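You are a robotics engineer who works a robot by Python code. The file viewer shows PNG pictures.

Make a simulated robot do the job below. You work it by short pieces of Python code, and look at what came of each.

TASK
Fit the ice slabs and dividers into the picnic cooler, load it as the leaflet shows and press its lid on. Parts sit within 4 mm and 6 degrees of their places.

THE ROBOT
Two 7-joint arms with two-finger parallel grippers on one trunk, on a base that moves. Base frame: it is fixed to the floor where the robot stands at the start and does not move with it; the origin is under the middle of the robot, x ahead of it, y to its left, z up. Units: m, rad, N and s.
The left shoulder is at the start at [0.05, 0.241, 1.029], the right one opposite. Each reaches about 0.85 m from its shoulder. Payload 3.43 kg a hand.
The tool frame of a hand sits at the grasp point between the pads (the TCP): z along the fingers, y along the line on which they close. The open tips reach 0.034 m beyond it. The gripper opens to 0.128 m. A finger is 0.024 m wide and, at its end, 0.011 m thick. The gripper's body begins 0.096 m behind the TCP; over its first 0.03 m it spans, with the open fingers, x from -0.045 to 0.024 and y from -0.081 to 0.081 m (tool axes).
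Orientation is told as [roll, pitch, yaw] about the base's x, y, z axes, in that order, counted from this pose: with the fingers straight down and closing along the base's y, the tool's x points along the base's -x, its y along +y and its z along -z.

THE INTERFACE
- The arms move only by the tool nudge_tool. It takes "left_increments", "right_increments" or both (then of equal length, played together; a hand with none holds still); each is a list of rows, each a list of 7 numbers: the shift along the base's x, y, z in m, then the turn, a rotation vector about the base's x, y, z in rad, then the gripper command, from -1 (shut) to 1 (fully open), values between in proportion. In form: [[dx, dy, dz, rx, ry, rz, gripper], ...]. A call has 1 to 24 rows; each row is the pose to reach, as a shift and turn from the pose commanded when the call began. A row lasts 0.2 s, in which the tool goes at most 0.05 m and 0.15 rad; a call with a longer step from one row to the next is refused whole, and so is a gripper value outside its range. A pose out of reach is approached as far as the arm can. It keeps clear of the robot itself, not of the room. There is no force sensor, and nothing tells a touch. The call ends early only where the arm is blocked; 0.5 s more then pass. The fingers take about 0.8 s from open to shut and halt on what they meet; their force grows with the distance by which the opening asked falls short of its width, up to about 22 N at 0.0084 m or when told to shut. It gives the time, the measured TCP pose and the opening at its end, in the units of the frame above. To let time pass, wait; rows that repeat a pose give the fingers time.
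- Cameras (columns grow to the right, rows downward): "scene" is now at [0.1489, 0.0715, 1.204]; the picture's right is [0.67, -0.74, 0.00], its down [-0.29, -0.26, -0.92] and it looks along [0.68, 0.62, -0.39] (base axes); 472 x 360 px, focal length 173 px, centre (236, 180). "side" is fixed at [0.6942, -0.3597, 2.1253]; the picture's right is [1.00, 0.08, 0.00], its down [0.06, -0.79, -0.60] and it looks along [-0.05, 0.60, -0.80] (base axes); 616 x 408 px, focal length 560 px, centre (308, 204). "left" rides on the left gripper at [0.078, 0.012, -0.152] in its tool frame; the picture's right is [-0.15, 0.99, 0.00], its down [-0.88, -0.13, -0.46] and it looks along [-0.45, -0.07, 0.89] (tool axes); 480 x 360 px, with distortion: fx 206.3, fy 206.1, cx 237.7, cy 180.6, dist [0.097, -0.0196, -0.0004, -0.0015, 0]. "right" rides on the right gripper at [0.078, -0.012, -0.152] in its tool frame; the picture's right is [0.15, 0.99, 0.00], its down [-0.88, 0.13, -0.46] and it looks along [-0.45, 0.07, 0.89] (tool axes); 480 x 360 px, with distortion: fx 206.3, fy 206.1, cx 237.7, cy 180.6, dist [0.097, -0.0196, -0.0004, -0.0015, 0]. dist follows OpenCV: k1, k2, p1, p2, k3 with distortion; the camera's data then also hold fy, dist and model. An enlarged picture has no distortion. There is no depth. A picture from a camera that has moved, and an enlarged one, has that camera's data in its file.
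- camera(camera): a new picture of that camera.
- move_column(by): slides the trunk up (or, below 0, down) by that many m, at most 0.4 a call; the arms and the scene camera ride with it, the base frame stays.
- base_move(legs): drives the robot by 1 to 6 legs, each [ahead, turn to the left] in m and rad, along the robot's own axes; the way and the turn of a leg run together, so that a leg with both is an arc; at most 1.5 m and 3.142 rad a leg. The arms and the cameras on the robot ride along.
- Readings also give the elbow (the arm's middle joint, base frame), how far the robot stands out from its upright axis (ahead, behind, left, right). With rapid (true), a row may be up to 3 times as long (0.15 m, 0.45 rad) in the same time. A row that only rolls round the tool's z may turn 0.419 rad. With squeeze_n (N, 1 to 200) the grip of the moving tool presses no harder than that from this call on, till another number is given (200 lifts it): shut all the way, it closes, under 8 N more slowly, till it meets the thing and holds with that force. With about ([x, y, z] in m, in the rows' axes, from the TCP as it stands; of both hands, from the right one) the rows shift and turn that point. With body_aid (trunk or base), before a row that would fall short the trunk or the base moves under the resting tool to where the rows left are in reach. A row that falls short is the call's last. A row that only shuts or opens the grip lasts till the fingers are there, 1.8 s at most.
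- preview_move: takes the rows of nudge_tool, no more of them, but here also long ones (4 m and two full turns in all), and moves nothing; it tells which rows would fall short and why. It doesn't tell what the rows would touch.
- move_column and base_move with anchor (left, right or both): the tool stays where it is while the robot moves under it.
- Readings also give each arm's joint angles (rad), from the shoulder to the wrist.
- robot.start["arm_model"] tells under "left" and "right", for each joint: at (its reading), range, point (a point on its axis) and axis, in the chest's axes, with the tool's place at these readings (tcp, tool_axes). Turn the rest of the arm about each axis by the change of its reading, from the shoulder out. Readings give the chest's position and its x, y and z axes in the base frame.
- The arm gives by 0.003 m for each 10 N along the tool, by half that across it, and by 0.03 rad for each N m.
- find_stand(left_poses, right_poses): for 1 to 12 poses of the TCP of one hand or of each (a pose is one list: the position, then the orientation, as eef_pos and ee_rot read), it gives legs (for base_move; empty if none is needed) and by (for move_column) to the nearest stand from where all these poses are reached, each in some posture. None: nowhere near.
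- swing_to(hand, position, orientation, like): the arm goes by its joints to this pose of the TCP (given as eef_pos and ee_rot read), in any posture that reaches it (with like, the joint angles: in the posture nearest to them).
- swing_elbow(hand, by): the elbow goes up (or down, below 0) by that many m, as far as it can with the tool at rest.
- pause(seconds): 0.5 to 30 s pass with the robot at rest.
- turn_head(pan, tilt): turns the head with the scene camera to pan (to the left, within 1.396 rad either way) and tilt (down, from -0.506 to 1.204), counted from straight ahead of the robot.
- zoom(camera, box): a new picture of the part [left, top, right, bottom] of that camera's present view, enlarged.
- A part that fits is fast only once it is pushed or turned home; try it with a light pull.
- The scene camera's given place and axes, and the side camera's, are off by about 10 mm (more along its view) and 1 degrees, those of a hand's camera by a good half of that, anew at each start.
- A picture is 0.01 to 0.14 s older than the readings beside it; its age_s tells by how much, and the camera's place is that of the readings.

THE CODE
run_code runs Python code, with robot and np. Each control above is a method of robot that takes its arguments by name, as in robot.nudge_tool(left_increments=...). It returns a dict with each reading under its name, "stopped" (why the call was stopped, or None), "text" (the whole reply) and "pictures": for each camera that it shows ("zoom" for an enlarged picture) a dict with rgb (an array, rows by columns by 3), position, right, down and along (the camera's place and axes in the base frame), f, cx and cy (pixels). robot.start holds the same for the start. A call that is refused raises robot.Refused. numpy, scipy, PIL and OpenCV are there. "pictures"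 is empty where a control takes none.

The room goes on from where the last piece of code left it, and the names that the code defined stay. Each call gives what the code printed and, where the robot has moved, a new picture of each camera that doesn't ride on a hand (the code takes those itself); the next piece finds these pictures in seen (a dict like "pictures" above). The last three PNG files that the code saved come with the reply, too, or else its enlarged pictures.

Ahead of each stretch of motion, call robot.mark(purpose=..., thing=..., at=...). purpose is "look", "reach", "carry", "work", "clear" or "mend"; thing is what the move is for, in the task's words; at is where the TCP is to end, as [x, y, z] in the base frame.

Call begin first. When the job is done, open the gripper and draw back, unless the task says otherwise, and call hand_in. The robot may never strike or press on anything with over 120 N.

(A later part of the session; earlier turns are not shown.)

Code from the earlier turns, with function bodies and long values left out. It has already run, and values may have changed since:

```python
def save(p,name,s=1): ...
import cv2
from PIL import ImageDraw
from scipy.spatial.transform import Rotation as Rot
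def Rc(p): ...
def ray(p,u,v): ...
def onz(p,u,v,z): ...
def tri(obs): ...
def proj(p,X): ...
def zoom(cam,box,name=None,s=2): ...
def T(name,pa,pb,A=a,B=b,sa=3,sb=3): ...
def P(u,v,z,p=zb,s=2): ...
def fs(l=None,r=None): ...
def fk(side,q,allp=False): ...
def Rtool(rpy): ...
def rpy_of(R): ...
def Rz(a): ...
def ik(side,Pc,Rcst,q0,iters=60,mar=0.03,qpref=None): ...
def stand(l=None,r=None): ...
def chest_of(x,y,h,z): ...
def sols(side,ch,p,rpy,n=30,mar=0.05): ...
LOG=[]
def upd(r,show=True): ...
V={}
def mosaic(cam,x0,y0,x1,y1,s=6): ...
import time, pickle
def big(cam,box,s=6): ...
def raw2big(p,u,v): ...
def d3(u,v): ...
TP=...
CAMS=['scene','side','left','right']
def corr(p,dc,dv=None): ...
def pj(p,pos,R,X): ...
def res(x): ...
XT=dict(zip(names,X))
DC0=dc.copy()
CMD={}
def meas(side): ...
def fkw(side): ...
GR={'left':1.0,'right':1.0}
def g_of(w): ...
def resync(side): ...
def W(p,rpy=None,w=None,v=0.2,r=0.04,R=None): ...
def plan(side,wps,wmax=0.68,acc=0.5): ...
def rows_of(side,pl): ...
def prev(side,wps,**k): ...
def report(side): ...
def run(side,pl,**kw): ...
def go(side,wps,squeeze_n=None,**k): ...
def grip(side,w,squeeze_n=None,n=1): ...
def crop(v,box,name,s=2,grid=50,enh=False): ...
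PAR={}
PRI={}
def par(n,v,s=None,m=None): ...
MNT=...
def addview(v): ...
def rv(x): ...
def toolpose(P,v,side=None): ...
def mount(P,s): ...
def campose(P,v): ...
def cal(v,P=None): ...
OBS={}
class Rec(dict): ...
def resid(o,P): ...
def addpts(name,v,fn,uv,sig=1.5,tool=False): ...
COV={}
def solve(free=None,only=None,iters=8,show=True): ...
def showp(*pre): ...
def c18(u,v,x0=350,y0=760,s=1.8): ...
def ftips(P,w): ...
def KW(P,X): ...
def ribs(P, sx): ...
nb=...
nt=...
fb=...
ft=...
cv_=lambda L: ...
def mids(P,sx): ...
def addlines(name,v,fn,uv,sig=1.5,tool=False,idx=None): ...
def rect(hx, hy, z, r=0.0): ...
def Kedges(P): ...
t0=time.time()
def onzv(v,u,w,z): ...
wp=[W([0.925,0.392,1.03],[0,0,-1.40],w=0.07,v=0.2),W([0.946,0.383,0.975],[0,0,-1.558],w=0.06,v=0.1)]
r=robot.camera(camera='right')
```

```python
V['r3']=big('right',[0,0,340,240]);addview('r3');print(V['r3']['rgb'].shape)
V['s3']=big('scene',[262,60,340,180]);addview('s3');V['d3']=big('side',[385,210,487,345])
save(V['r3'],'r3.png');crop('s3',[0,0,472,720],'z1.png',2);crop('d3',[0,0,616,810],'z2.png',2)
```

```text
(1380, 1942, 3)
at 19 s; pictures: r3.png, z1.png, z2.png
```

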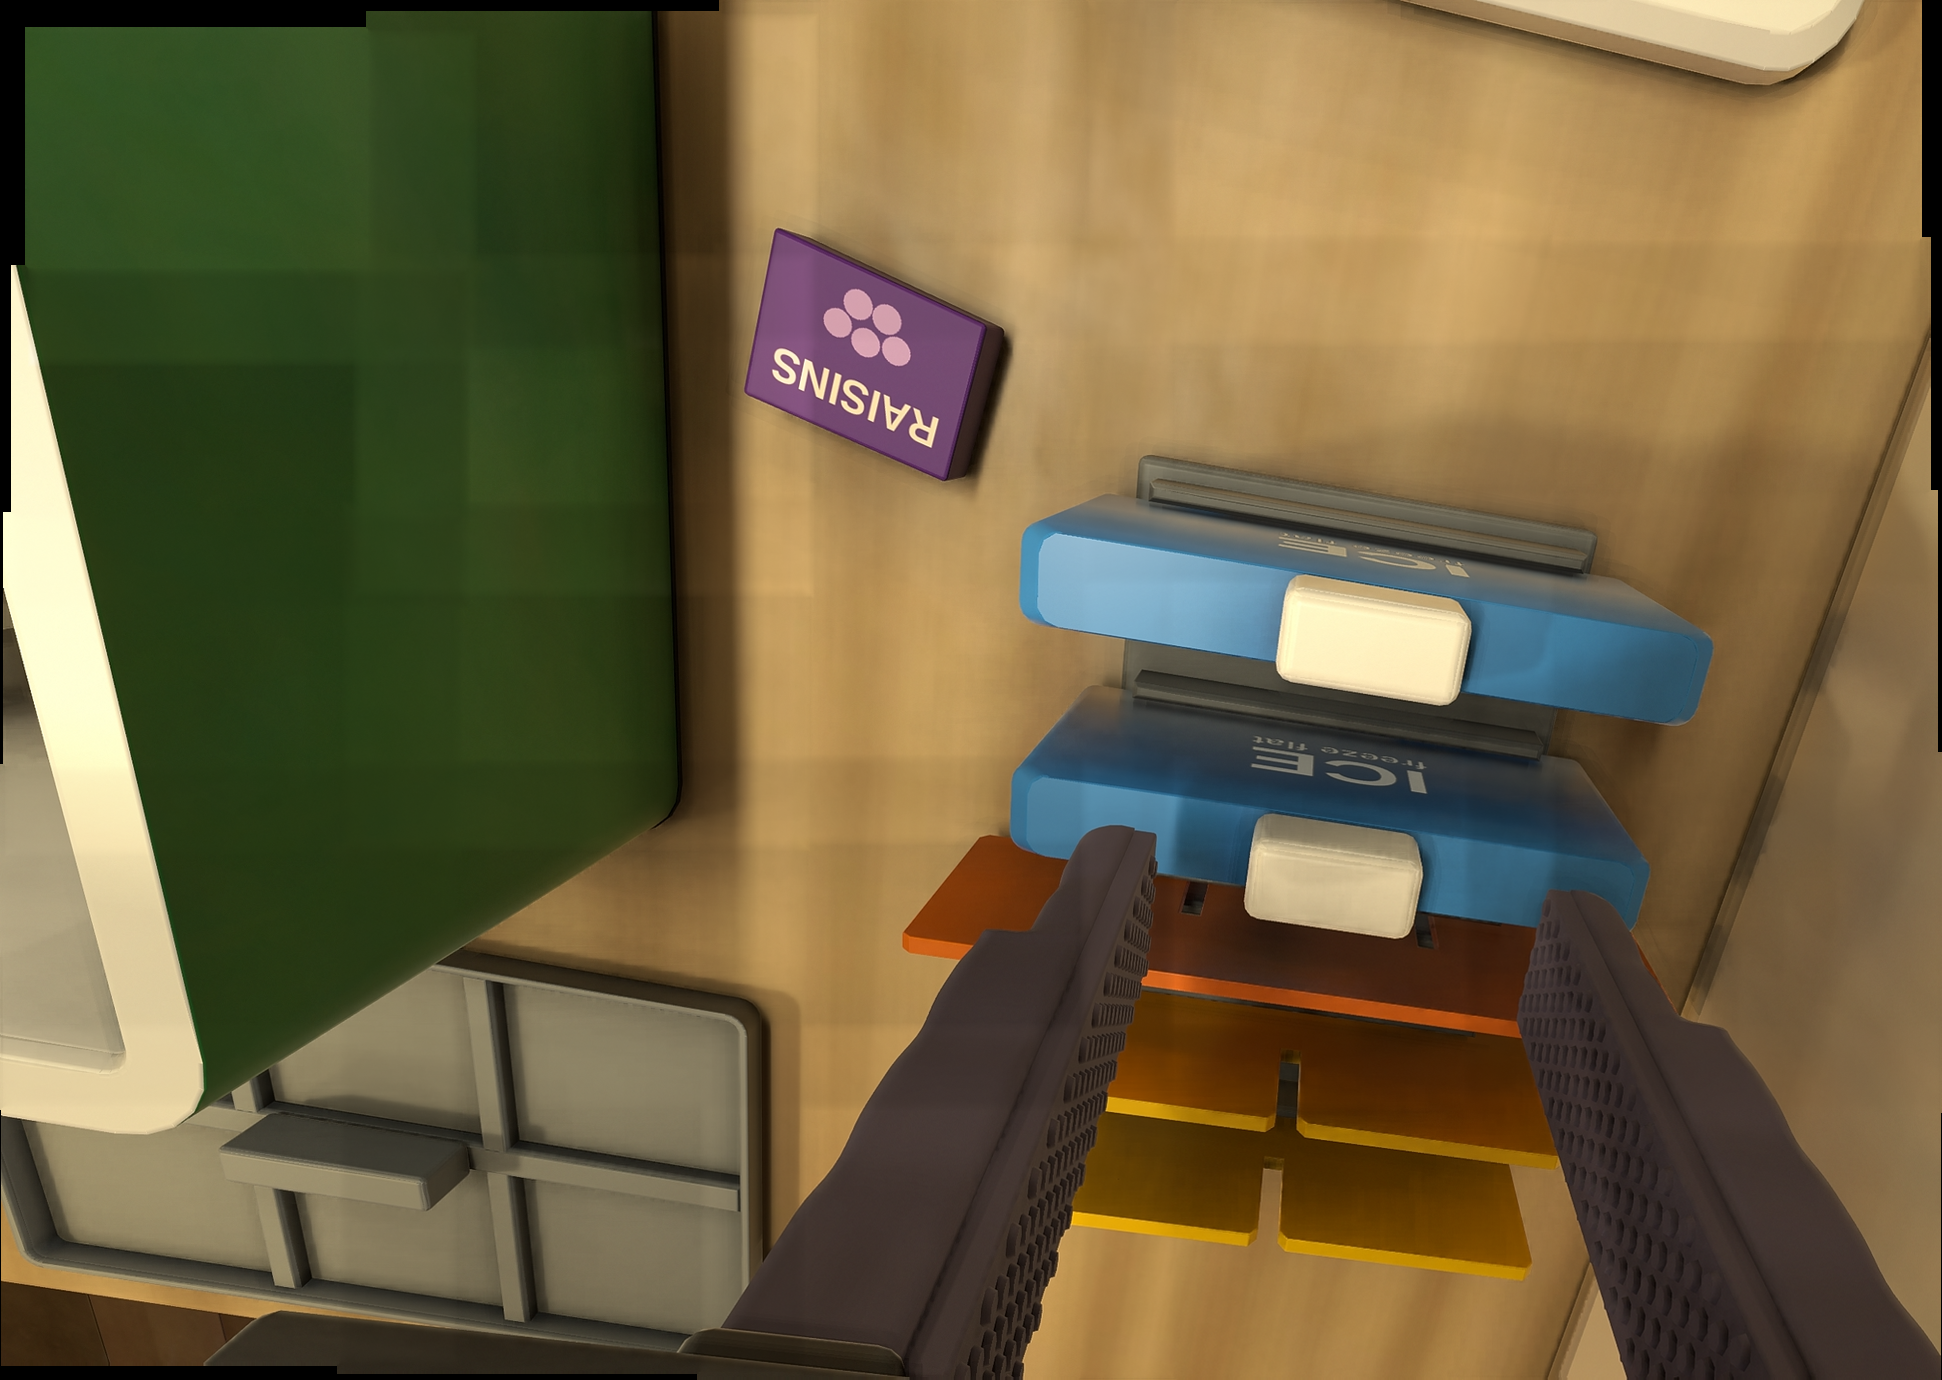

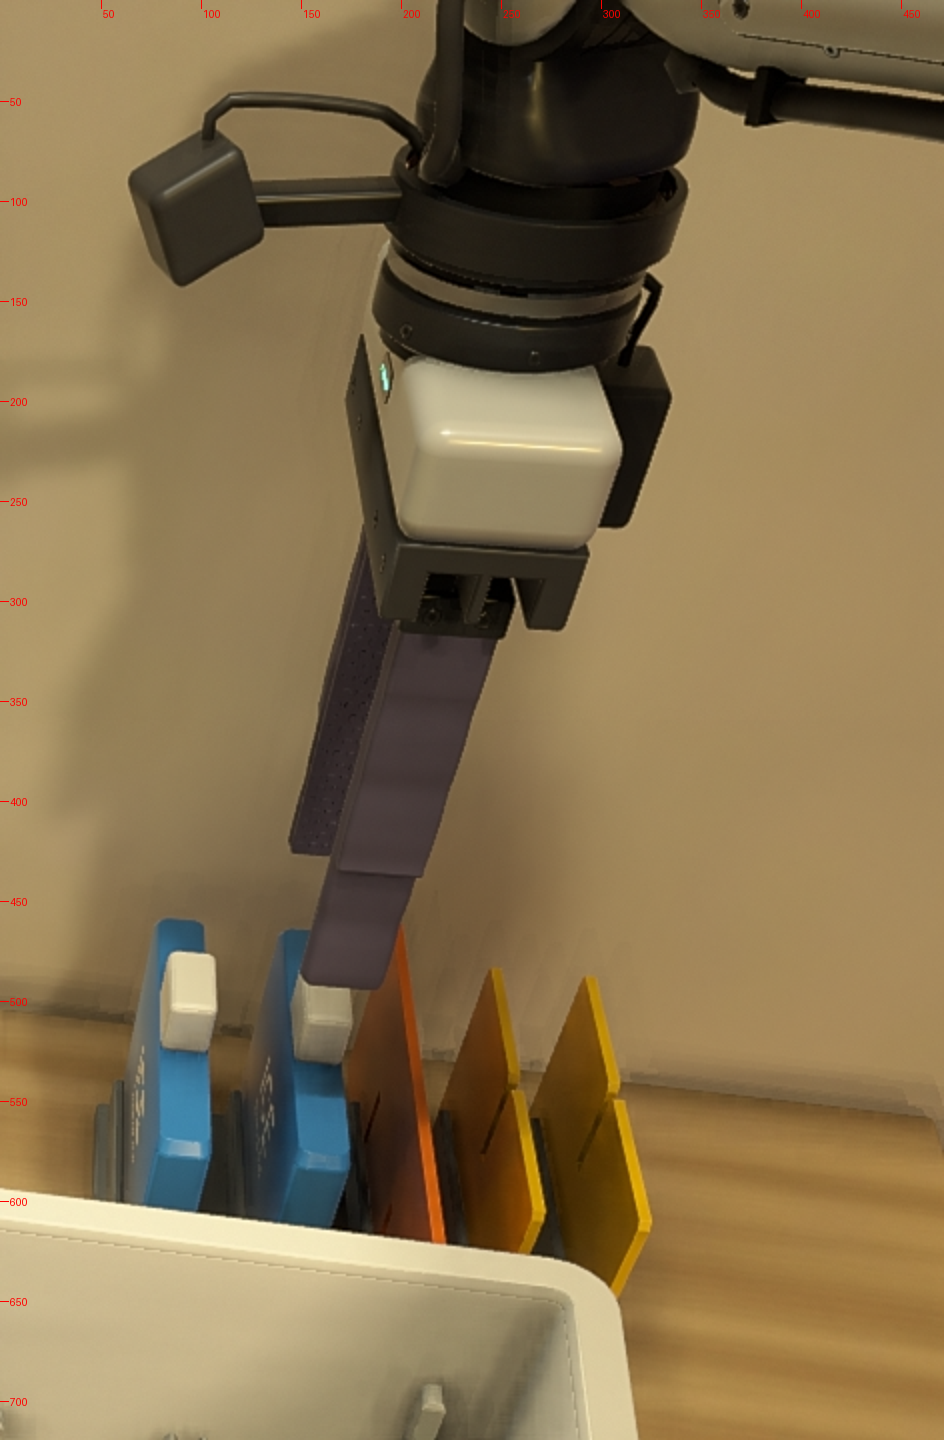

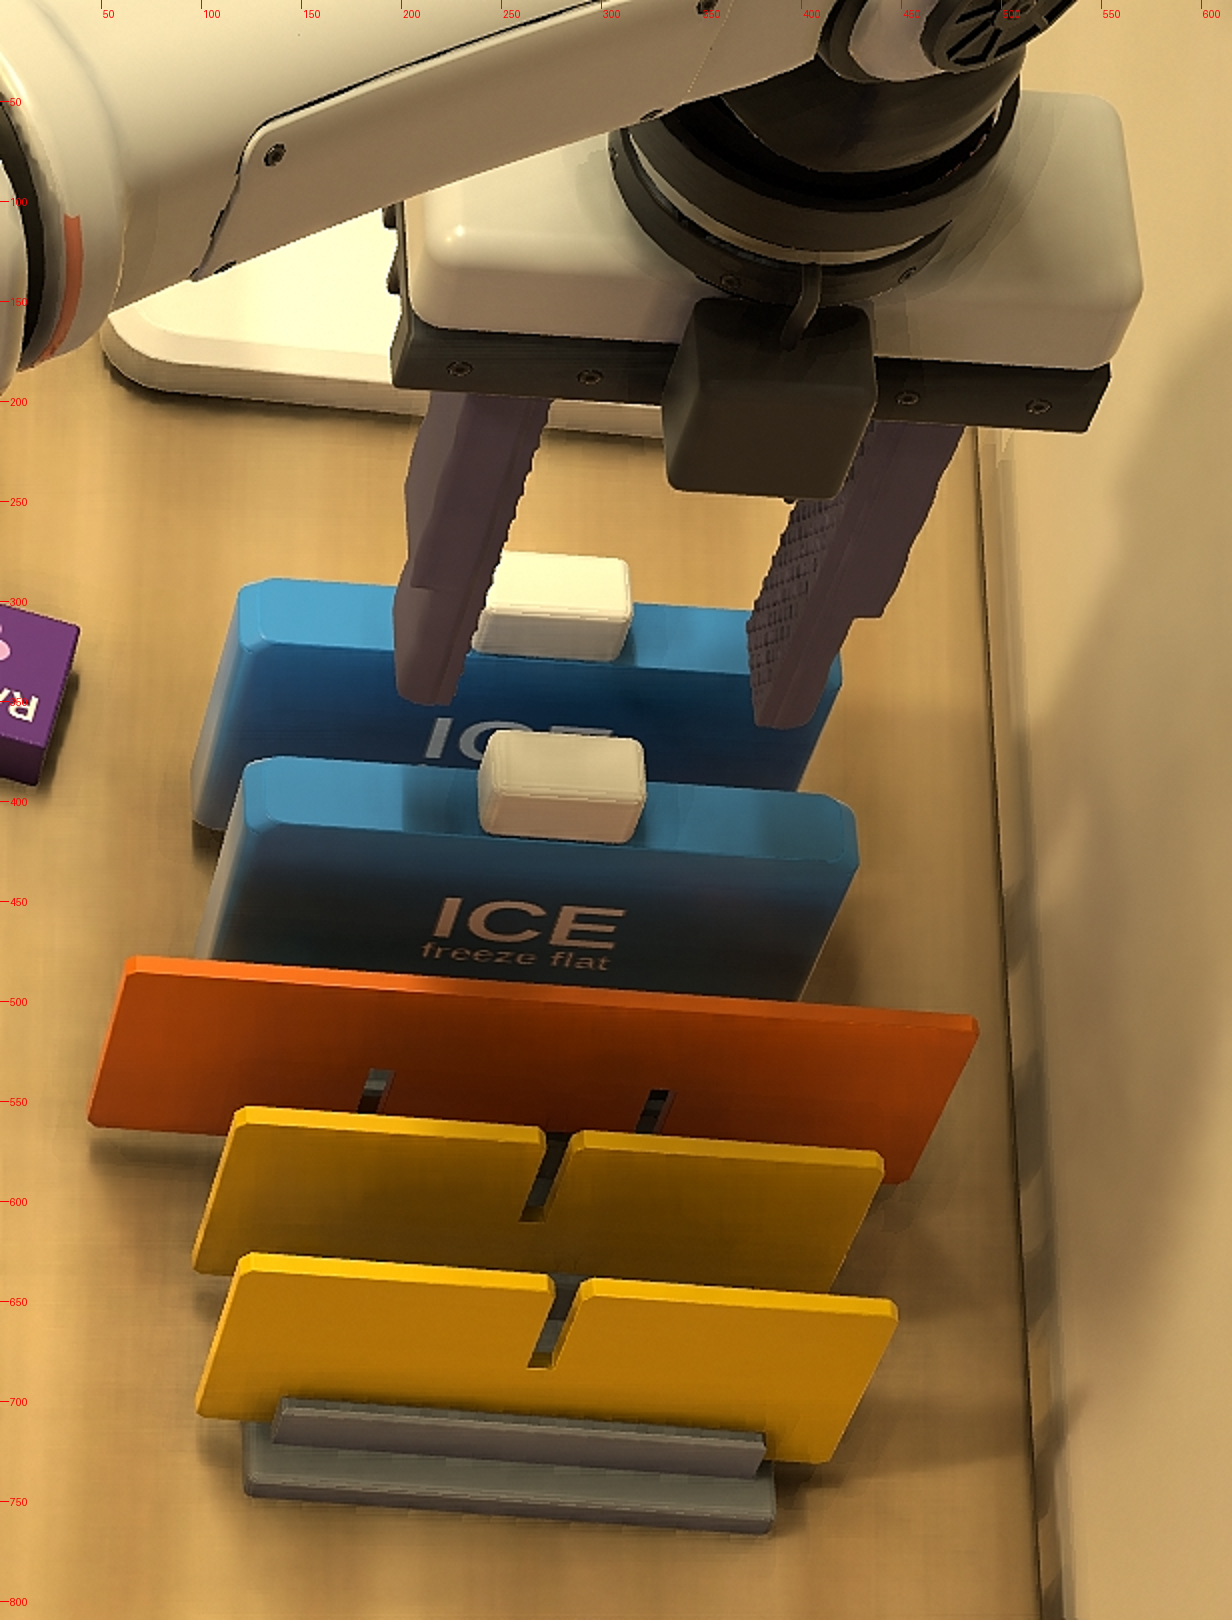

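```python
from scipy.ndimage import map_coordinates,gaussian_filter1d
def OW(P,n,X):
    R=rv([0,0,P[n+'_a']])@rv([P[n+'_rx'],P[n+'_ry'],0]);return np.array(X,float)@R.T+np.array([P[n+'_x'],P[n+'_y'],P[n+'_z']])
def obj(n,x,y,z,a,sr=0.004,sz=None):
    par(n+'_x',x);par(n+'_y',y);par(n+'_z',z,sz);par(n+'_a',a);par(n+'_rx',0,sr);par(n+'_ry',0,sr)
def world(v,X,tool):
    X=np.asarray(X,float)
    if tool: t,Rt=toolpose(PAR,v,None if tool is True else tool);X=X@Rt.T+t
    return X
def snap(name,v,fn,idx,search=5,tool=False,sig=1.0,trim=0.06,npc=10,minfrac=0.5,ming=1.5,rng_=None):
    p=V[v];X=world(v,fn(PAR),tool);pos,R=campose(PAR,v);Hh,Ww=p['rgb'].shape[:2];I=[];U=[]
    if '_f' not in p: p['_f']=p['rgb'].astype(np.float32)
    for i in idx:
        t0,t1=(rng_ or {}).get(i,(trim,1-trim))
        a_,b_=pj(p,pos,R,X[i][0]+np.outer([t0,t1],X[i][1]-X[i][0]))
        ts=np.linspace(0,1,200);q=a_+np.outer(ts,b_-a_);ok=(q[:,0]>search+25)&(q[:,0]<Ww-search-25)&(q[:,1]>search+25)&(q[:,1]<Hh-search-25)
        if ok.sum()<20: continue
        a_,b_=q[ok][0],q[ok][-1];L=np.linalg.norm(b_-a_)
        if L<8: continue
        d=(b_-a_)/L;n=np.array([-d[1],d[0]]);k=int(np.clip(L/6,3,npc));off=np.arange(-search-3,search+3.01,0.25);cand=[]
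        for j in range(k):
            s_=np.linspace(j*L/k,(j+1)*L/k,int(np.clip(L/k,4,14)));pts=a_+s_[:,None,None]*d+off[None,:,None]*n
            pr_=np.stack([map_coordinates(p['_f'][...,c_],[pts[...,1],pts[...,0]],order=1).mean(0) for c_ in range(3)],1)
            g=np.linalg.norm(gaussian_filter1d(pr_,3,axis=0,order=1),axis=1)*4;g[np.abs(off)>search]=0
            m=np.argmax(g*np.exp(-0.5*(off/(1.2*search))**2))
            while 0<m<len(g)-1 and max(g[m-1],g[m+1])>g[m]: m+=1 if g[m+1]>g[m-1] else -1
            if g[m]>ming and abs(off[m])<search-0.2: cand.append((s_.mean(),off[m]))
        if len(cand)<max(2,minfrac*k): continue
        c=np.array(cand);best=None
        for u_ in range(len(c)):
            for w_ in range(u_+1,len(c)):
                sl=(c[w_,1]-c[u_,1])/(c[w_,0]-c[u_,0]);inl=np.abs(c[:,1]-c[u_,1]-sl*(c[:,0]-c[u_,0]))<0.7
                if best is None or inl.sum()>best.sum(): best=inl
        if best.sum()<max(2,minfrac*k): continue
        co=np.polyfit(c[best,0],c[best,1],1);e=np.array([c[best,0].min(),c[best,0].max()])
        I.append(i);U.append(a_+e[:,None]*d+np.polyval(co,e)[:,None]*n)
    if I: addlines(name,v,fn,U,sig,tool,I)
    else: OBS.pop(name,None)
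    return I
def overlay(v,items,box=None,name='z1.png',s=1.5,obs=True,lab=False):
    p=V[v];pos,R=campose(PAR,v)
    segs=[pj(p,pos,R,world(v,it[0](PAR) if callable(it[0]) else it[0],it[1] if len(it)>1 else False).reshape(-1,3)).reshape(-1,2,2) for it in items]
    if box is None:
        al=np.concatenate(segs).reshape(-1,2);Hh,Ww=p['rgb'].shape[:2];box=[max(0,al[:,0].min()-30),max(0,al[:,1].min()-30),min(Ww,al[:,0].max()+30),min(Hh,al[:,1].max()+30)]
    box=[int(t) for t in box];s=min(s,1900/(box[2]-box[0]),1500/(box[3]-box[1]));im=crop(v,box,None,s);d=ImageDraw.Draw(im)
    tf=lambda q:[((x-box[0]+.5)*s-.5,(y-box[1]+.5)*s-.5) for x,y in q]
    for sg,col in zip(segs,['lime','cyan','magenta','white','blue']*5):
        for i,e in enumerate(sg):
            d.line(tf(e),fill=col)
            if lab: d.text(tf([e.mean(0)])[0],str(i),fill=col)
    if obs:
        for o in OBS.values():
            if o['v']==v:
                for x,y in tf(o['uv'].reshape(-1,2)): d.ellipse([x-2,y-2,x+2,y+2],outline='red')
    im.save(name)
for k,v in dict(L=.064,T=.009,H=.088,Lc=.016,Tc=.008,Hc=.101).items(): par('S_'+k,v,0.005)
def slabE(P):
    L,T_,H,Lc,Tc,Hc=[P['S_'+k] for k in('L','T','H','Lc','Tc','Hc')];c=.004
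    E=[[[-L+.008,sy*T_,H],[L-.008,sy*T_,H]] for sy in(-1,1)]            #0,1 top long edges
    E+=[[[sx*L,-T_+.003,H-c],[sx*L,T_-.003,H-c]] for sx in(-1,1)]          #2,3 top ends
    E+=[[[sx*L,-T_+.003,0.001],[sx*L,T_-.003,0.001]] for sx in(-1,1)]      #4,5 bottom ends
    E+=[[[sx*(Lc-.0003),-Tc+.002,Hc-.0012],[sx*(Lc-.0003),Tc-.002,Hc-.0012]] for sx in(-1,1)] #6,7 cap ends
    E+=[[[-Lc+.002,sy*(Tc-.0003),Hc-.0012],[Lc-.002,sy*(Tc-.0003),Hc-.0012]] for sy in(-1,1)] #8,9 cap sides
    E+=[[[sx*(L-.002),sy*(T_-.0002),.005],[sx*(L-.002),sy*(T_-.0002),H-.006]] for sx in(-1,1) for sy in(-1,1)] #10..13 uprights seen along the length
    E+=[[[sx*(L-.0003),sy*(T_-.0017),.005],[sx*(L-.0003),sy*(T_-.0017),H-.006]] for sx in(-1,1) for sy in(-1,1)] #14..17 uprights seen from the flat side
    E+=[[[-L+.008,sy*T_,0.001],[L-.008,sy*T_,0.001]] for sy in(-1,1)]      #18,19 bottom long edges
    return np.array(E)
obj('I1',.9454,.422,.808,.013);obj('I2',.946,.378,.808,.013)
fI={n:(lambda P,n=n:OW(P,n,slabE(P))) for n in('I1','I2')}
C=lambda L:[c18(*q) for q in L];h2=lambda L:[((u+.5)/2-.5,(v+.5)/2-.5) for u,v in L]
addlines('I1@r3','r3',fI['I1'],[(1050,624),(1670,723),(1060,533),(1680,632),(1021,545),(1021,605),(1712,650),(1697,712),(1282,620),(1277,675),(1470,630),(1459,690),(1292,683),(1440,704),(1045,518),(1100,496),(1625,582),(1695,628)],1.5,idx=[0,1,2,3,6,7,8,15,17])
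addlines('I2@r3','r3',fI['I2'],[(1030,851),(1535,927),(1012,785),(1011,830),(1648,870),(1637,920),(1250,850),(1245,905),(1422,875),(1413,925),(1258,917),(1395,937),(1025,762),(1085,692),(1587,768),(1640,852)],1.5,idx=[0,2,3,6,7,8,15,17])
addlines('I1@r2','r2',fI['I1'],C([(1294,575),(1334,1065),(1386,580),(1420,1060),(1345,1077),(1410,1077),(1345,358),(1400,358),(1327,375),(1293,525),(1325,957),(1385,957)]),1.2,idx=[0,1,3,4,10,7])
addlines('I2@r2','r2',fI['I2'],C([(1049,580),(1116,1065),(1138,580),(1203,1065),(1128,1081),(1192,1081),(1135,361),(1190,362),(1118,378),(1048,530),(1087,961),(1148,961)]),1.2,idx=[0,1,3,4,10,7])
addlines('I1@d3','d3',fI['I1'],h2([(270,645),(750,671),(275,579),(740,611),(520,551),(615,557)]),1.2,idx=[0,1,9])
addlines('I2@d3','d3',fI['I2'],h2([(275,822),(835,865),(275,757),(825,794),(505,731),(630,737)]),1.2,idx=[0,1,9])
for n in list(OBS):
    if n.split('@')[0] in('I1','I2') and OBS[n]['kind']=='pt': OBS.pop(n)
addpts('tips@r3','r3',lambda P:ftips(P,0.060)[0::2],[(1155,832),(1548,893)],1.5,True)
addpts('tips2@r3','r3',lambda P:ftips(P,0.060)[3:],[(1518,1020)],1.5,True)
addlines('K@r3','r3',Kedges,[(22,275),(202,1055),(30,1121),(130,1133),(657,30),(680,780)],1.5,idx=[1,2,9])
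# raisin box R2 as tie points
for n,t in dict(R2a=dict(r3=(946,480),r2=c18(1392,212),d1=(922,1125)),R2b=dict(r3=(986,324),r2=c18(1554,249),d1=(934,1068)),R2c=dict(r3=(777,228),d1=(837,1042)),R2d=dict(r3=(744,392),d1=(818,1098))).items():
    X=tri([(cal(v),*uv) for v,uv in t.items()])[0]
    for k in range(3): par(f'p_{n}_{k}',X[k])
    for v,uv in t.items(): addpts(f'{n}@{v}',v,(lambda P,n=n:[[P[f'p_{n}_{k}'] for k in range(3)]]),uv,1.5)
# dividers: frame at bottom centre
for k,v in dict(L=.0655,T=.002,H=.07,LO=.087,sw=.003,sd=.035,so=.0294).items(): par('D_'+k,v,0.005)
def divE(P,long=False):
    L=P['D_LO'] if long else P['D_L'];T_,H=P['D_T'],P['D_H'];E=[]
    for z in(H,0):
        for sy in(-1,1):
            for sx in(-1,1): E.append([[sx*.007,sy*T_,z],[sx*(L-.003),sy*T_,z]])   #0..3 top (-y:-x,+x; +y:-x,+x), 4..7 bottom
    E+=[[[sx*L,sy*T_,.003],[sx*L,sy*T_,H-.003]] for sy in(-1,1) for sx in(-1,1)]      #8..11 uprights
    return np.array(E)
obj('O',.946,.340,.808,.013,0.02);obj('Y1',.947,.307,.808,.013,0.02);obj('Y2',.948,.274,.808,.013,0.02)
fD={n:(lambda P,n=n:OW(P,n,divE(P,n=='O'))) for n in('O','Y1','Y2')}
addlines('O@d3','d3',fD['O'],h2([(140,957),(520,983),(600,989),(965,1016),(100,1127),(200,1135),(124,975),(89,1112),(977,1037),(912,1175)]),1.2,idx=[2,3,4,10,9])
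addlines('Y1@d3','d3',fD['Y1'],h2([(250,1107),(535,1127),(590,1131),(870,1151),(234,1125),(193,1255),(882,1175),(838,1275)]),1.2,idx=[2,3,10,9])
addlines('Y2@d3','d3',fD['Y2'],h2([(255,1253),(545,1275),(600,1279),(885,1299),(238,1270),(196,1403),(896,1322),(835,1455),(205,1417),(265,1421),(775,1459),(822,1463)]),1.2,idx=[2,3,10,9,4,5])
addlines('O@r3','r3',fD['O'],[(912,953),(965,961),(1150,985),(1510,1034),(1150,972),(1510,1021),(905,930),(975,843)],1.5,idx=[0,1,3,10])
addlines('Y1@r3','r3',fD['Y1'],[(1112,1112),(1262,1131),(1310,1137),(1550,1169),(1112,1101),(1262,1119),(1310,1124),(1550,1156)],1.5,idx=[0,1,2,3])
addlines('Y2@r3','r3',fD['Y2'],[(1080,1225),(1245,1246),(1292,1251),(1520,1280),(1080,1213),(1245,1234),(1292,1239),(1520,1267),(1509,1170),(1531,1262)],1.5,idx=[0,1,2,3,11])
addlines('O@r2','r2',fD['O'],C([(868,405),(992,1120),(888,405),(1012,1120),(955,258),(868,380),(1015,1125),(1068,960)]),1.2,idx=[0,2,8,11])
addlines('Y1@r2','r2',fD['Y1'],C([(773,830),(820,1052),(791,830),(838,1052),(842,1055),(922,885)]),1.2,idx=[1,3,11])
addlines('Y2@r2','r2',fD['Y2'],C([(604,830),(664,1055),(622,830),(683,1055),(689,1055),(775,890)]),1.2,idx=[1,3,11])
addlines('Y2@s3','s3',fD['Y2'],h2([(584,982),(607,1092),(596,980),(619,1090),(651,1230),(620,1290),(582,980),(535,1110)]),1.0,idx=[3,1,8,11])
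addlines('Y1@s3','s3',fD['Y1'],h2([(491,972),(507,1082),(502,972),(518,1080),(489,972),(441,1105)]),1.0,idx=[3,1,11])
for n in list(OBS):
    if n.startswith('Y2n') or n.startswith('Y2f'): OBS.pop(n)
solve(iters=12);showp('K_','S_','I1','I2','D_','O_','Y1','Y2','f_','c_right','v_r3','v_r2')
overlay('r3',[(fI['I1'],),(fI['I2'],),(fD['O'],),(fD['Y1'],),(fD['Y2'],)],name='z1.png')
overlay('r2',[(fI['I1'],),(fI['I2'],),(fD['O'],),(fD['Y1'],),(fD['Y2'],)],name='z2.png',s=2.5)
```

```text
obs B1@l1 rms 1.51 max 1.6 n 2
  obs B2@r1 rms 1.6 max 2.1 n 2
  obs R1a@r1 rms 2.04 max 2.8 n 2
  obs R1b@r1 rms 2.4 max 3.4 n 2
  obs R2a@r2 rms 2.44 max 3.4 n 2
K_x=700.3±0.6, K_y=450.0±0.5, K_a=-34.5±1.6, K_z=800.0±1.3, K_H=156.8±0.7, K_ax=80.3±0.2, K_ay=125.4±0.3, K_bx=67.1±0.3, K_by=112.0±0.4, K_zf=15.3±0.9, K_yt=89.5±0.3, K_wt=2.9±0.1, K_dt=7.9±0.2, K_ht=117.3±0.9, K_yc=29.5±0.1, K_g=2.7±0.1, K_ws=3.8±0.1, K_ds=6.0±0.2, K_hs=83.8±0.9
S_L=64.3±0.2, S_T=8.3±0.1, S_H=77.9±0.9, S_Lc=16.1±0.1, S_Tc=8.0±0.2, S_Hc=97.2±0.8
I1_x=946.3±0.7, I1_y=421.7±0.6, I1_z=813.2±1.4, I1_a=16.6±2.3, I1_rx=6.4±2.7, I1_ry=-1.5±2.7
I2_x=947.1±0.7, I2_y=377.0±0.7, I2_z=812.8±1.4, I2_a=13.8±2.7, I2_rx=0.2±3.0, I2_ry=-4.3±2.5
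D_L=65.9±0.2, D_T=1.8±0.1, D_H=69.7±0.9, D_LO=87.9±0.3, D_sw=3.0±0.0, D_sd=35.0±0.0, D_so=29.4±0.0
O_x=946.8±0.7, O_y=339.5±0.7, O_z=809.4±1.5, O_a=11.2±2.2, O_rx=-0.9±5.6, O_ry=0.6±3.8
Y1_x=947.5±0.8, Y1_y=307.2±0.9, Y1_z=809.6±1.5, Y1_a=12.0±3.3, Y1_rx=10.7±7.8, Y1_ry=-0.5±5.0
Y2_x=947.8±0.7, Y2_y=273.3±0.8, Y2_z=809.5±1.5, Y2_a=12.1±2.6, Y2_rx=-2.7±6.3, Y2_ry=1.5±3.7
f_y=1.1±0.2, f_x=0.1±0.4, f_w=11.7±0.1, f_z=34.0±0.4
c_right0=-3.0±0.3, c_right1=1.6±0.5, c_right2=2.6±0.9, c_right3=6.5±1.3, c_right4=9.1±1.2, c_right5=-0.7±1.2
v_r3_0=0.1±0.6, v_r3_1=0.3±0.6, v_r3_2=0.1±0.5, v_r3_3=0.7±1.3, v_r3_4=0.8±1.3, v_r3_5=0.8±1.1
v_r2_0=0.1±0.5, v_r2_1=-1.1±0.5, v_r2_2=0.5±0.6, v_r2_3=-0.6±1.1, v_r2_4=-0.7±1.2, v_r2_5=0.2±1.0
at 19 s; pictures: z1.png, z2.png
```

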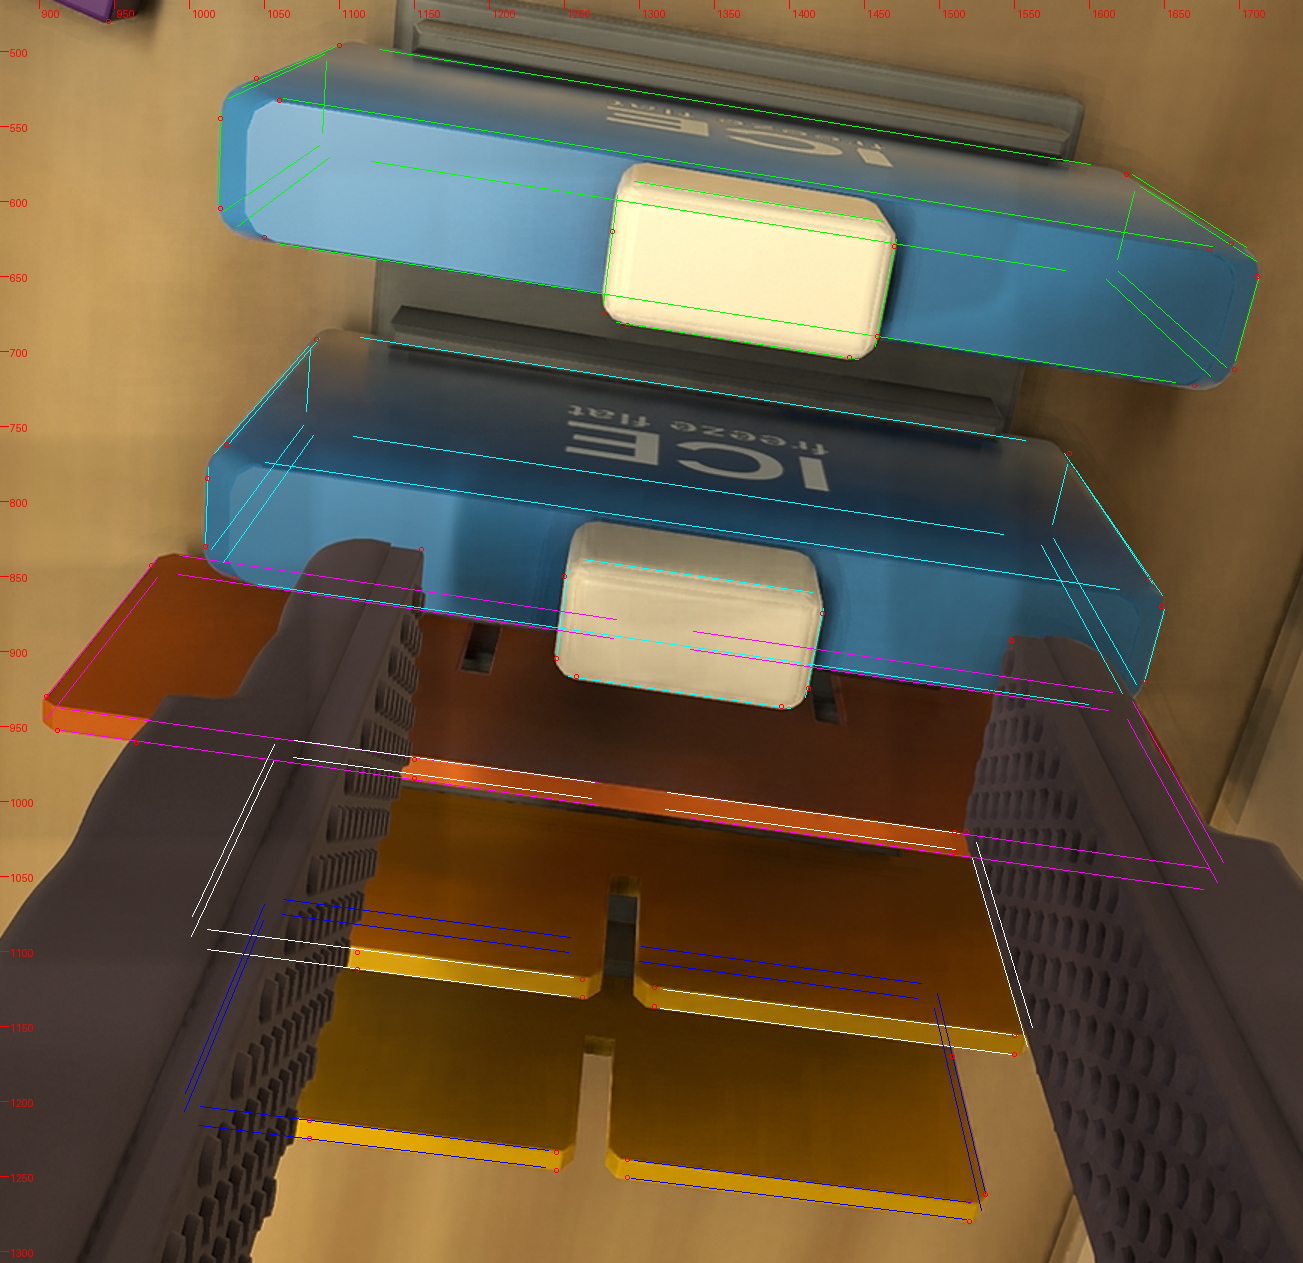

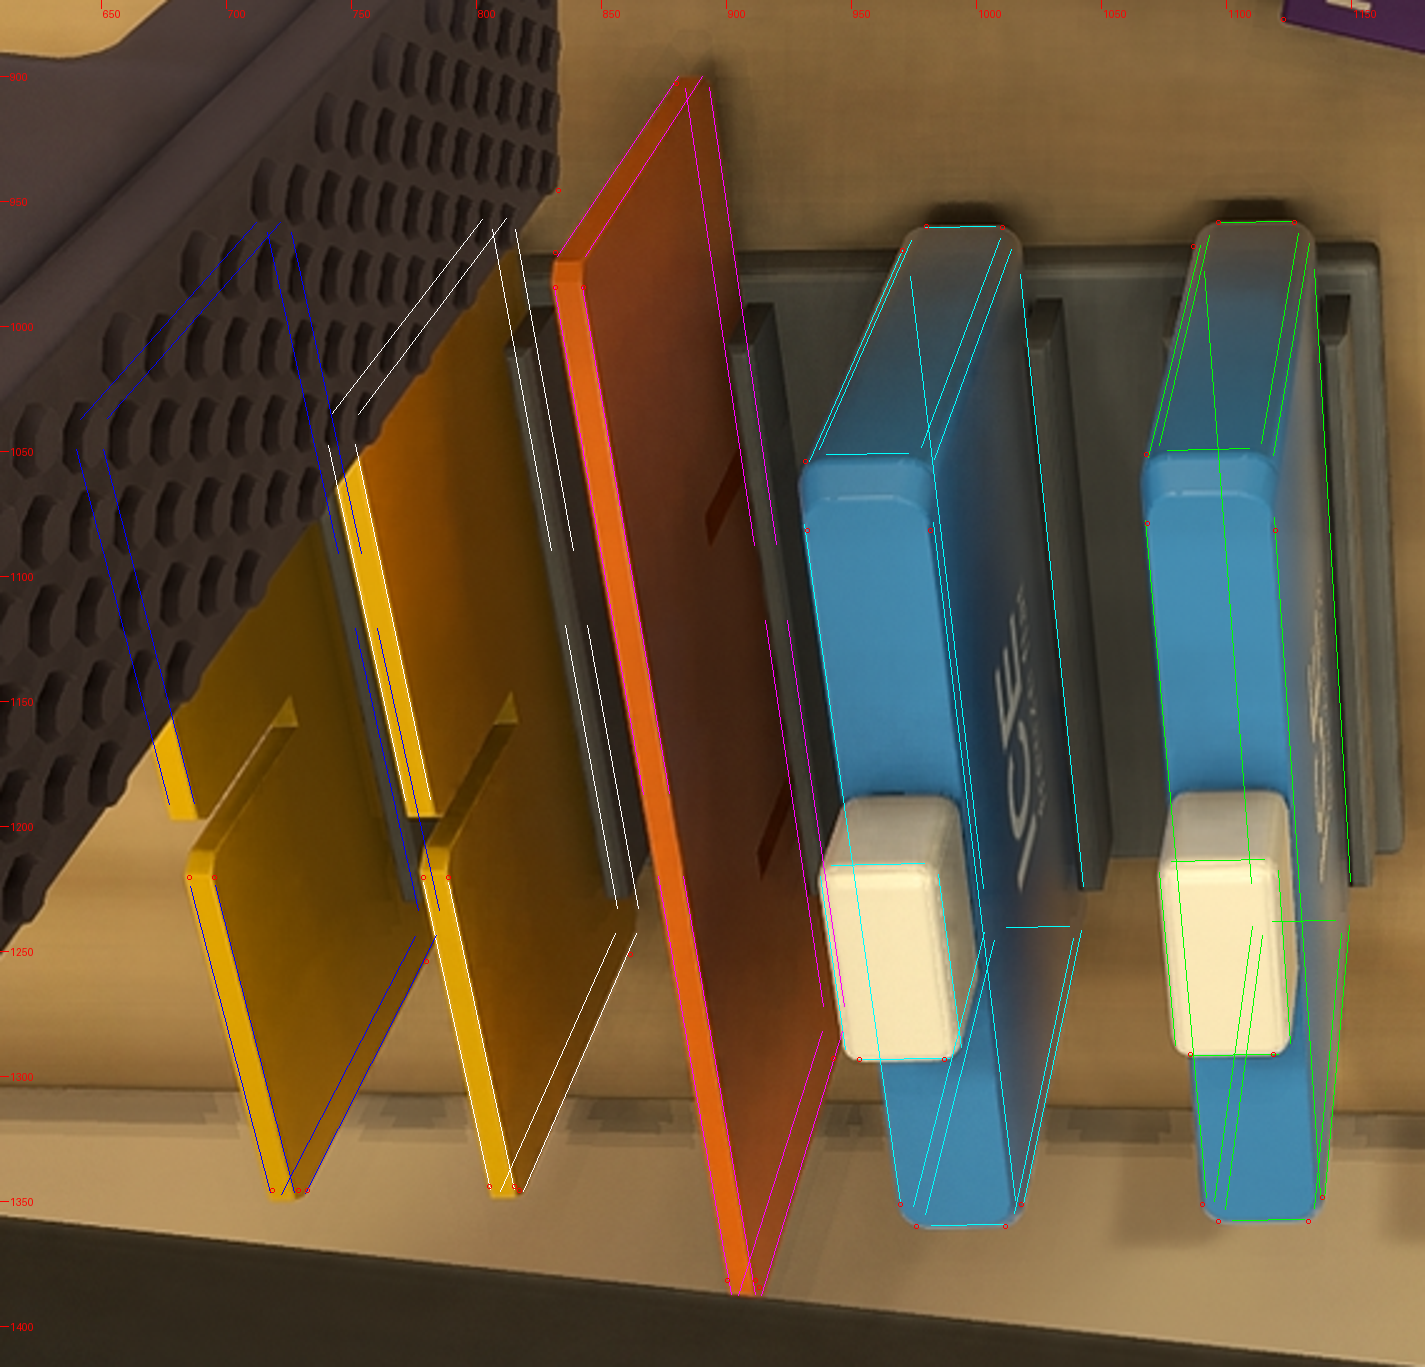

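```python
KNOWN=set(robot.start)|{"right joints allow a turn about the tool's z of","left joints allow a turn about the tool's z of"}
def run(side,pl,**kw):
    nch=int(np.ceil(len(pl)/24));sz=int(np.ceil(len(pl)/nch))
    for i in range(0,len(pl),sz):
        ch=pl[i:i+sz];r=upd(robot.nudge_tool(**{side+'_increments':rows_of(side,ch)},**kw),False)
        CMD[side]=[ch[-1][0].copy(),ch[-1][1].copy()];GR[side]=ch[-1][2];LOG[-1]['cmd']=(side,CMD[side])
        extra=[l for l in r['text'].split('\n') if l.split(':')[0] not in KNOWN]
        if r['stopped'] or extra: print('!!',r['stopped'],extra)
        if r['stopped'] or any('short' in e for e in extra):
            report(side);resync(side);return False
    report(side);return True
OFF={'right':[np.zeros(3),np.eye(3)],'left':[np.zeros(3),np.eye(3)]}
def setoff(v):
    s=V[v]['cam'];t,R=toolpose(PAR,v);OFF[s]=[t-CMD[s][0],R@CMD[s][1].T];print('true-cmd mm',(OFF[s][0]*1e3).round(1),'mrad',(Rot.from_matrix(OFF[s][1]).as_rotvec()*1e3).round(1))
def WT(side,p,rpy=None,R=None,**k):
    R=R if R is not None else (None if rpy is None else Rtool(rpy))
    return W(np.array(p)-OFF[side][0],R=None if R is None else OFF[side][1].T@R,**k)
setoff('r3')
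ok=go('right',[WT('right',[0.9468,0.382,0.9265],[0,0,-np.pi/2+0.0138],w=0.046,v=0.08)])
if ok: grip('right',0)
V['r4']=big('right',[140,90,345,215]);addview('r4');save(V['r4'],'z1.png',1.3)
V['s4']=big('scene',[262,115,340,175]);addview('s4');save(V['s4'],'z2.png',2)
```

```text
true-cmd mm [ 1.6 -1.2 -0.4] mrad [1.6 4.8 1.8]
right t 21.1 cmd [0.9452 0.3832 0.9269] [ 0.005 -0.002 -1.559] | err mm [-1.2 -2.9 -0.5] fk [-1.2 -2.5 -0.7] mrad [ 0.7 -3.2  1.8] | w 0.0461 
   q [1.602, 0.696, -1.977, 0.763, -1.272, 1.321, -1.007] elbow [0.6873, 0.236, 1.2303] chest [0.2084, 0.4421, 1.2293]
right t 21.8 cmd [0.9452 0.3832 0.9269] [ 0.005 -0.002 -1.559] | err mm [-0.9 -2.8 -0.5] fk [-0.5 -3.2 -0.6] mrad [0.7 0.8 1.8] | w 0.0315 
   q [1.6, 0.693, -1.976, 0.754, -1.271, 1.323, -1.011] elbow [0.6872, 0.2378, 1.2279] chest [0.2082, 0.442, 1.2293]
at 22 s; pictures: scene, side, z1.png, z2.png
```

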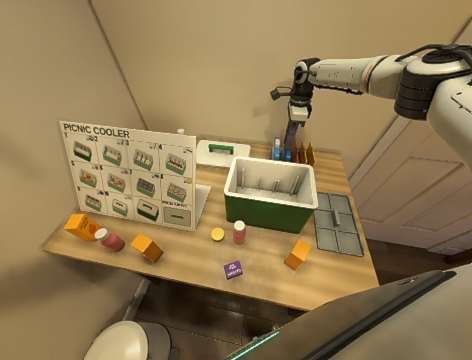

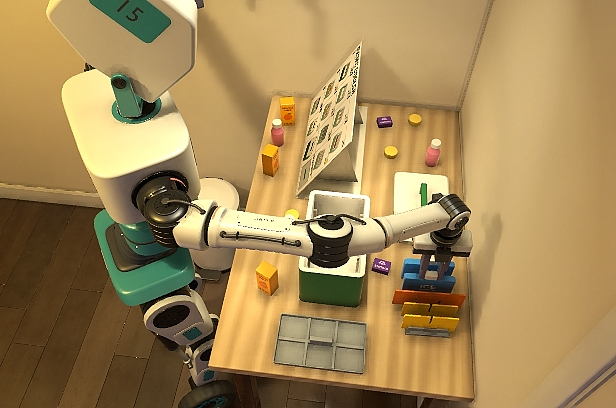

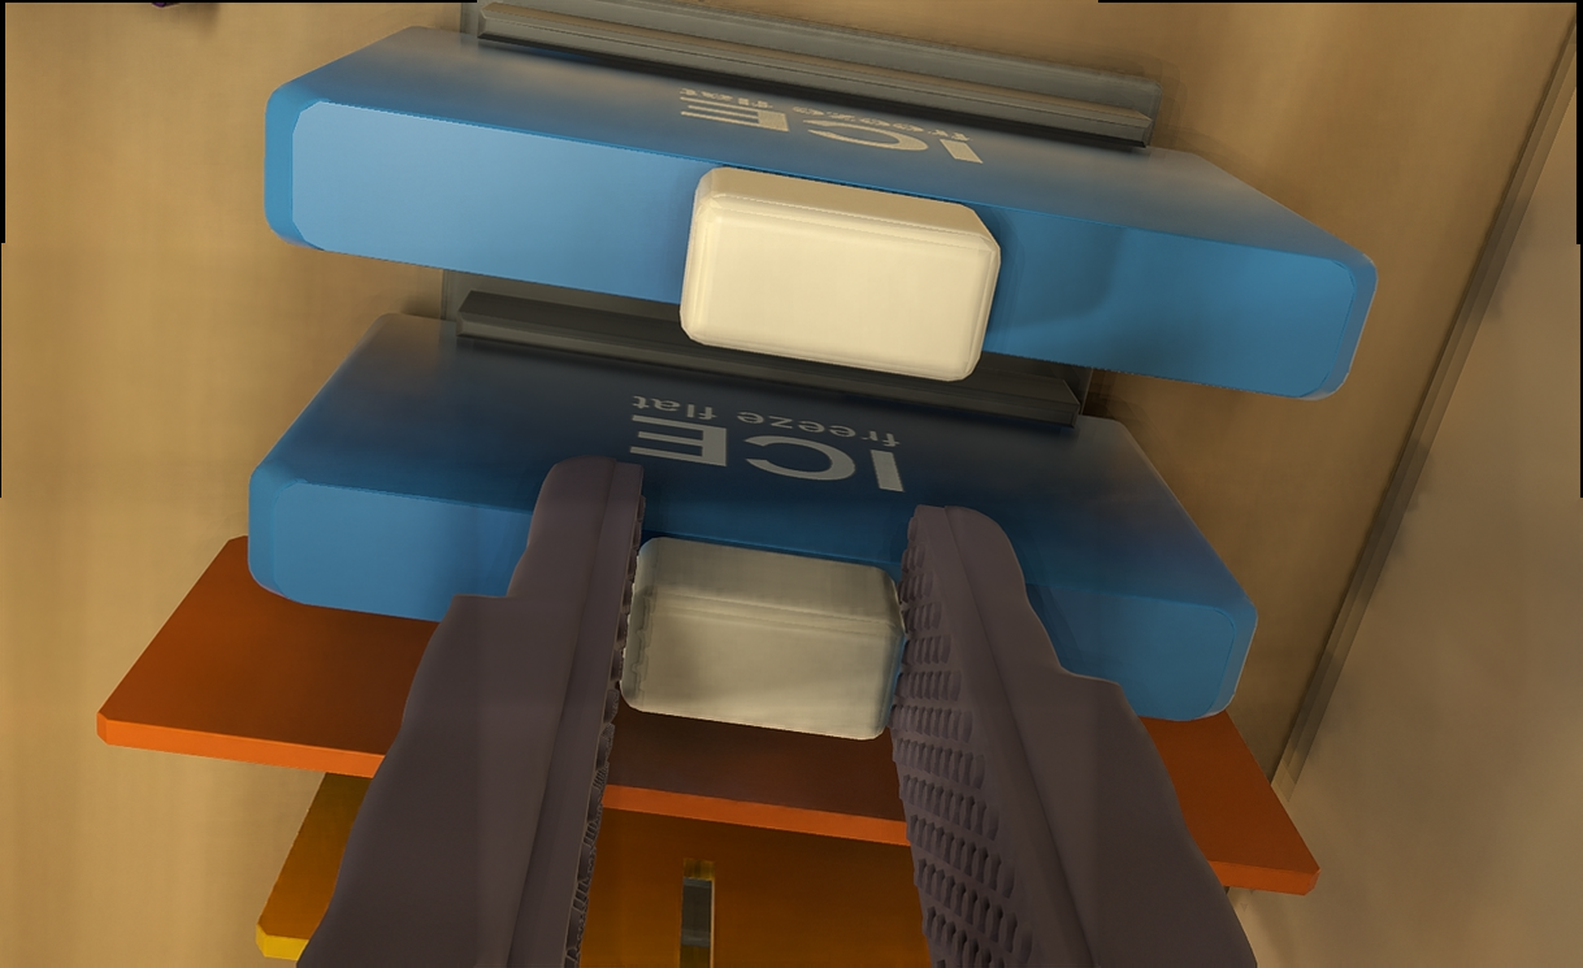

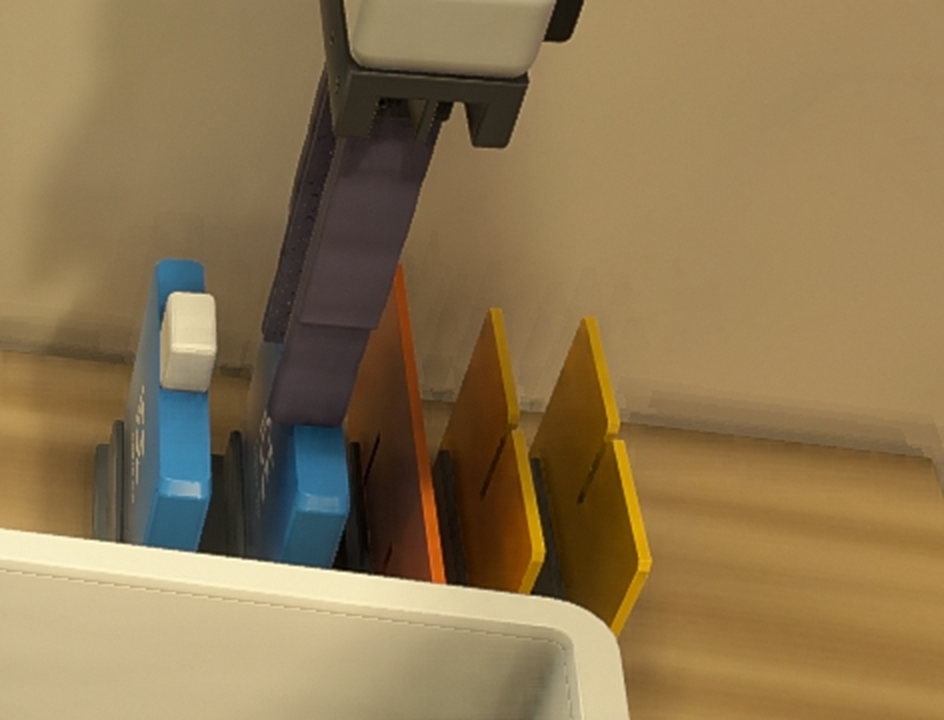

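```python
c13=lambda L:[((u+.5)/1.3-.5,(v+.5)/1.3-.5) for u,v in L]
addlines('I1@r4','r4',fI['I1'],c13([(330,251),(670,301),(330,101),(690,162),(266,110),(266,215),(1376,280),(1348,370),(690,245),(681,310),(999,262),(980,355),(705,345),(945,379),(285,86),(400,31),(1205,157),(1360,254)]),1.5,idx=[0,1,2,3,6,7,8,15,17])
addlines('O@r4','r4',fD['O'],c13([(112,744),(370,777),(615,809),(1295,893),(112,714),(380,748),(615,785),(1300,869),(100,708),(228,543),(1230,715),(1318,865)]),1.5,idx=[0,1,2,3,10,11])
def held(n,v,src):
    """object n in the tool frame, started from the world pose of src"""
    t,R=toolpose(PAR,v);Ro=rv([0,0,PAR[src+'_a']])@rv([PAR[src+'_rx'],PAR[src+'_ry'],0]);po=np.array([PAR[src+'_'+k] for k in 'xyz'])
    HB[n]=R.T@Ro;p=R.T@(po-t)
    for k,x in zip('xyz',p): par(n+'_'+k,x,0.003)
    for k in('rx','ry','a'): par(n+'_'+k,0,0.03)
HB={}
def hpose(P,n): return np.array([P[n+'_'+k] for k in 'xyz']),HB[n]@rv([P[n+'_rx'],P[n+'_ry'],P[n+'_a']])
def HW(P,n,X): t,R=hpose(P,n);return np.array(X,float)@R.T+t
solve();held('hI2','r4','I2');fh=lambda P:HW(P,'hI2',slabE(P))
addlines('hI2@r4','r4',fh,c13([(310,604),(435,621),(1145,716),(1180,721),(310,481),(530,511),(1030,585),(1200,603),(249,485),(249,570),(1256,620),(1232,700),(640,711),(865,739),(262,463),(378,319),(1122,425),(1248,598)]),1.5,True,idx=[0,0,1,1,2,3,8,15,17])
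addpts('tips@r4','r4',lambda P:ftips(P,0.0315)[0::2],c13([(642,465),(917,505)]),1.5,True)
solve();showp('hI2','S_','f_','c_right','v_r4','K_x','K_y');setoff('r4')
t,R=hpose(PAR,'hI2');print('cap top in tool',t+R@[0,0,PAR['S_Hc']],'bottom',t)
tw,Rw=toolpose(PAR,'r4');print('world',tw+Rw@t,Rot.from_matrix(Rw@R).as_rotvec())
overlay('r4',[(fh,True),(fI['I1'],),(fD['O'],)],name='z1.png')
```

```text
obs B2@r1 rms 1.6 max 2.1 n 2
  obs R1a@r1 rms 2.02 max 2.7 n 2
  obs R1a@l1 rms 1.52 max 2.1 n 2
  obs R1b@r1 rms 2.45 max 3.5 n 2
  obs R2a@r2 rms 2.42 max 3.4 n 2
  obs B2@r1 rms 1.6 max 2.1 n 2
  obs R1a@r1 rms 2.02 max 2.7 n 2
  obs R1a@l1 rms 1.52 max 2.1 n 2
  obs R1b@r1 rms 2.46 max 3.5 n 2
  obs R2a@r2 rms 2.39 max 3.4 n 2
hI2_x=-4.3±0.5, hI2_y=-0.4±0.2, hI2_z=112.9±1.1, hI2_rx=-1.8±4.5, hI2_ry=3.6±4.2, hI2_a=-0.8±2.6
S_L=64.2±0.2, S_T=8.2±0.1, S_H=78.0±0.8, S_Lc=16.1±0.1, S_Tc=8.1±0.2, S_Hc=97.1±0.8
f_y=1.1±0.2, f_x=0.2±0.4, f_w=11.8±0.1, f_z=34.0±0.4
c_right0=-2.9±0.3, c_right1=1.4±0.5, c_right2=2.6±0.7, c_right3=6.1±1.2, c_right4=8.7±1.1, c_right5=-0.3±1.2
v_r4_0=0.7±0.5, v_r4_1=0.6±0.5, v_r4_2=-0.1±0.5, v_r4_3=-0.7±1.3, v_r4_4=-0.2±1.3, v_r4_5=-0.9±1.2
K_x=700.2±0.5
K_y=449.8±0.5, K_yt=89.4±0.3, K_yc=29.4±0.1
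true-cmd mm [-0.2 -2.2 -0.6] mrad [-0.   0.6  0.9]
cap top in tool [-0.0042 -0.      0.0158] bottom [-0.0043 -0.0004  0.1129]
world [0.9451 0.3765 0.8134] [-0.0019 -0.0007  0.0131]
at 22 s; pictures: z1.png
```

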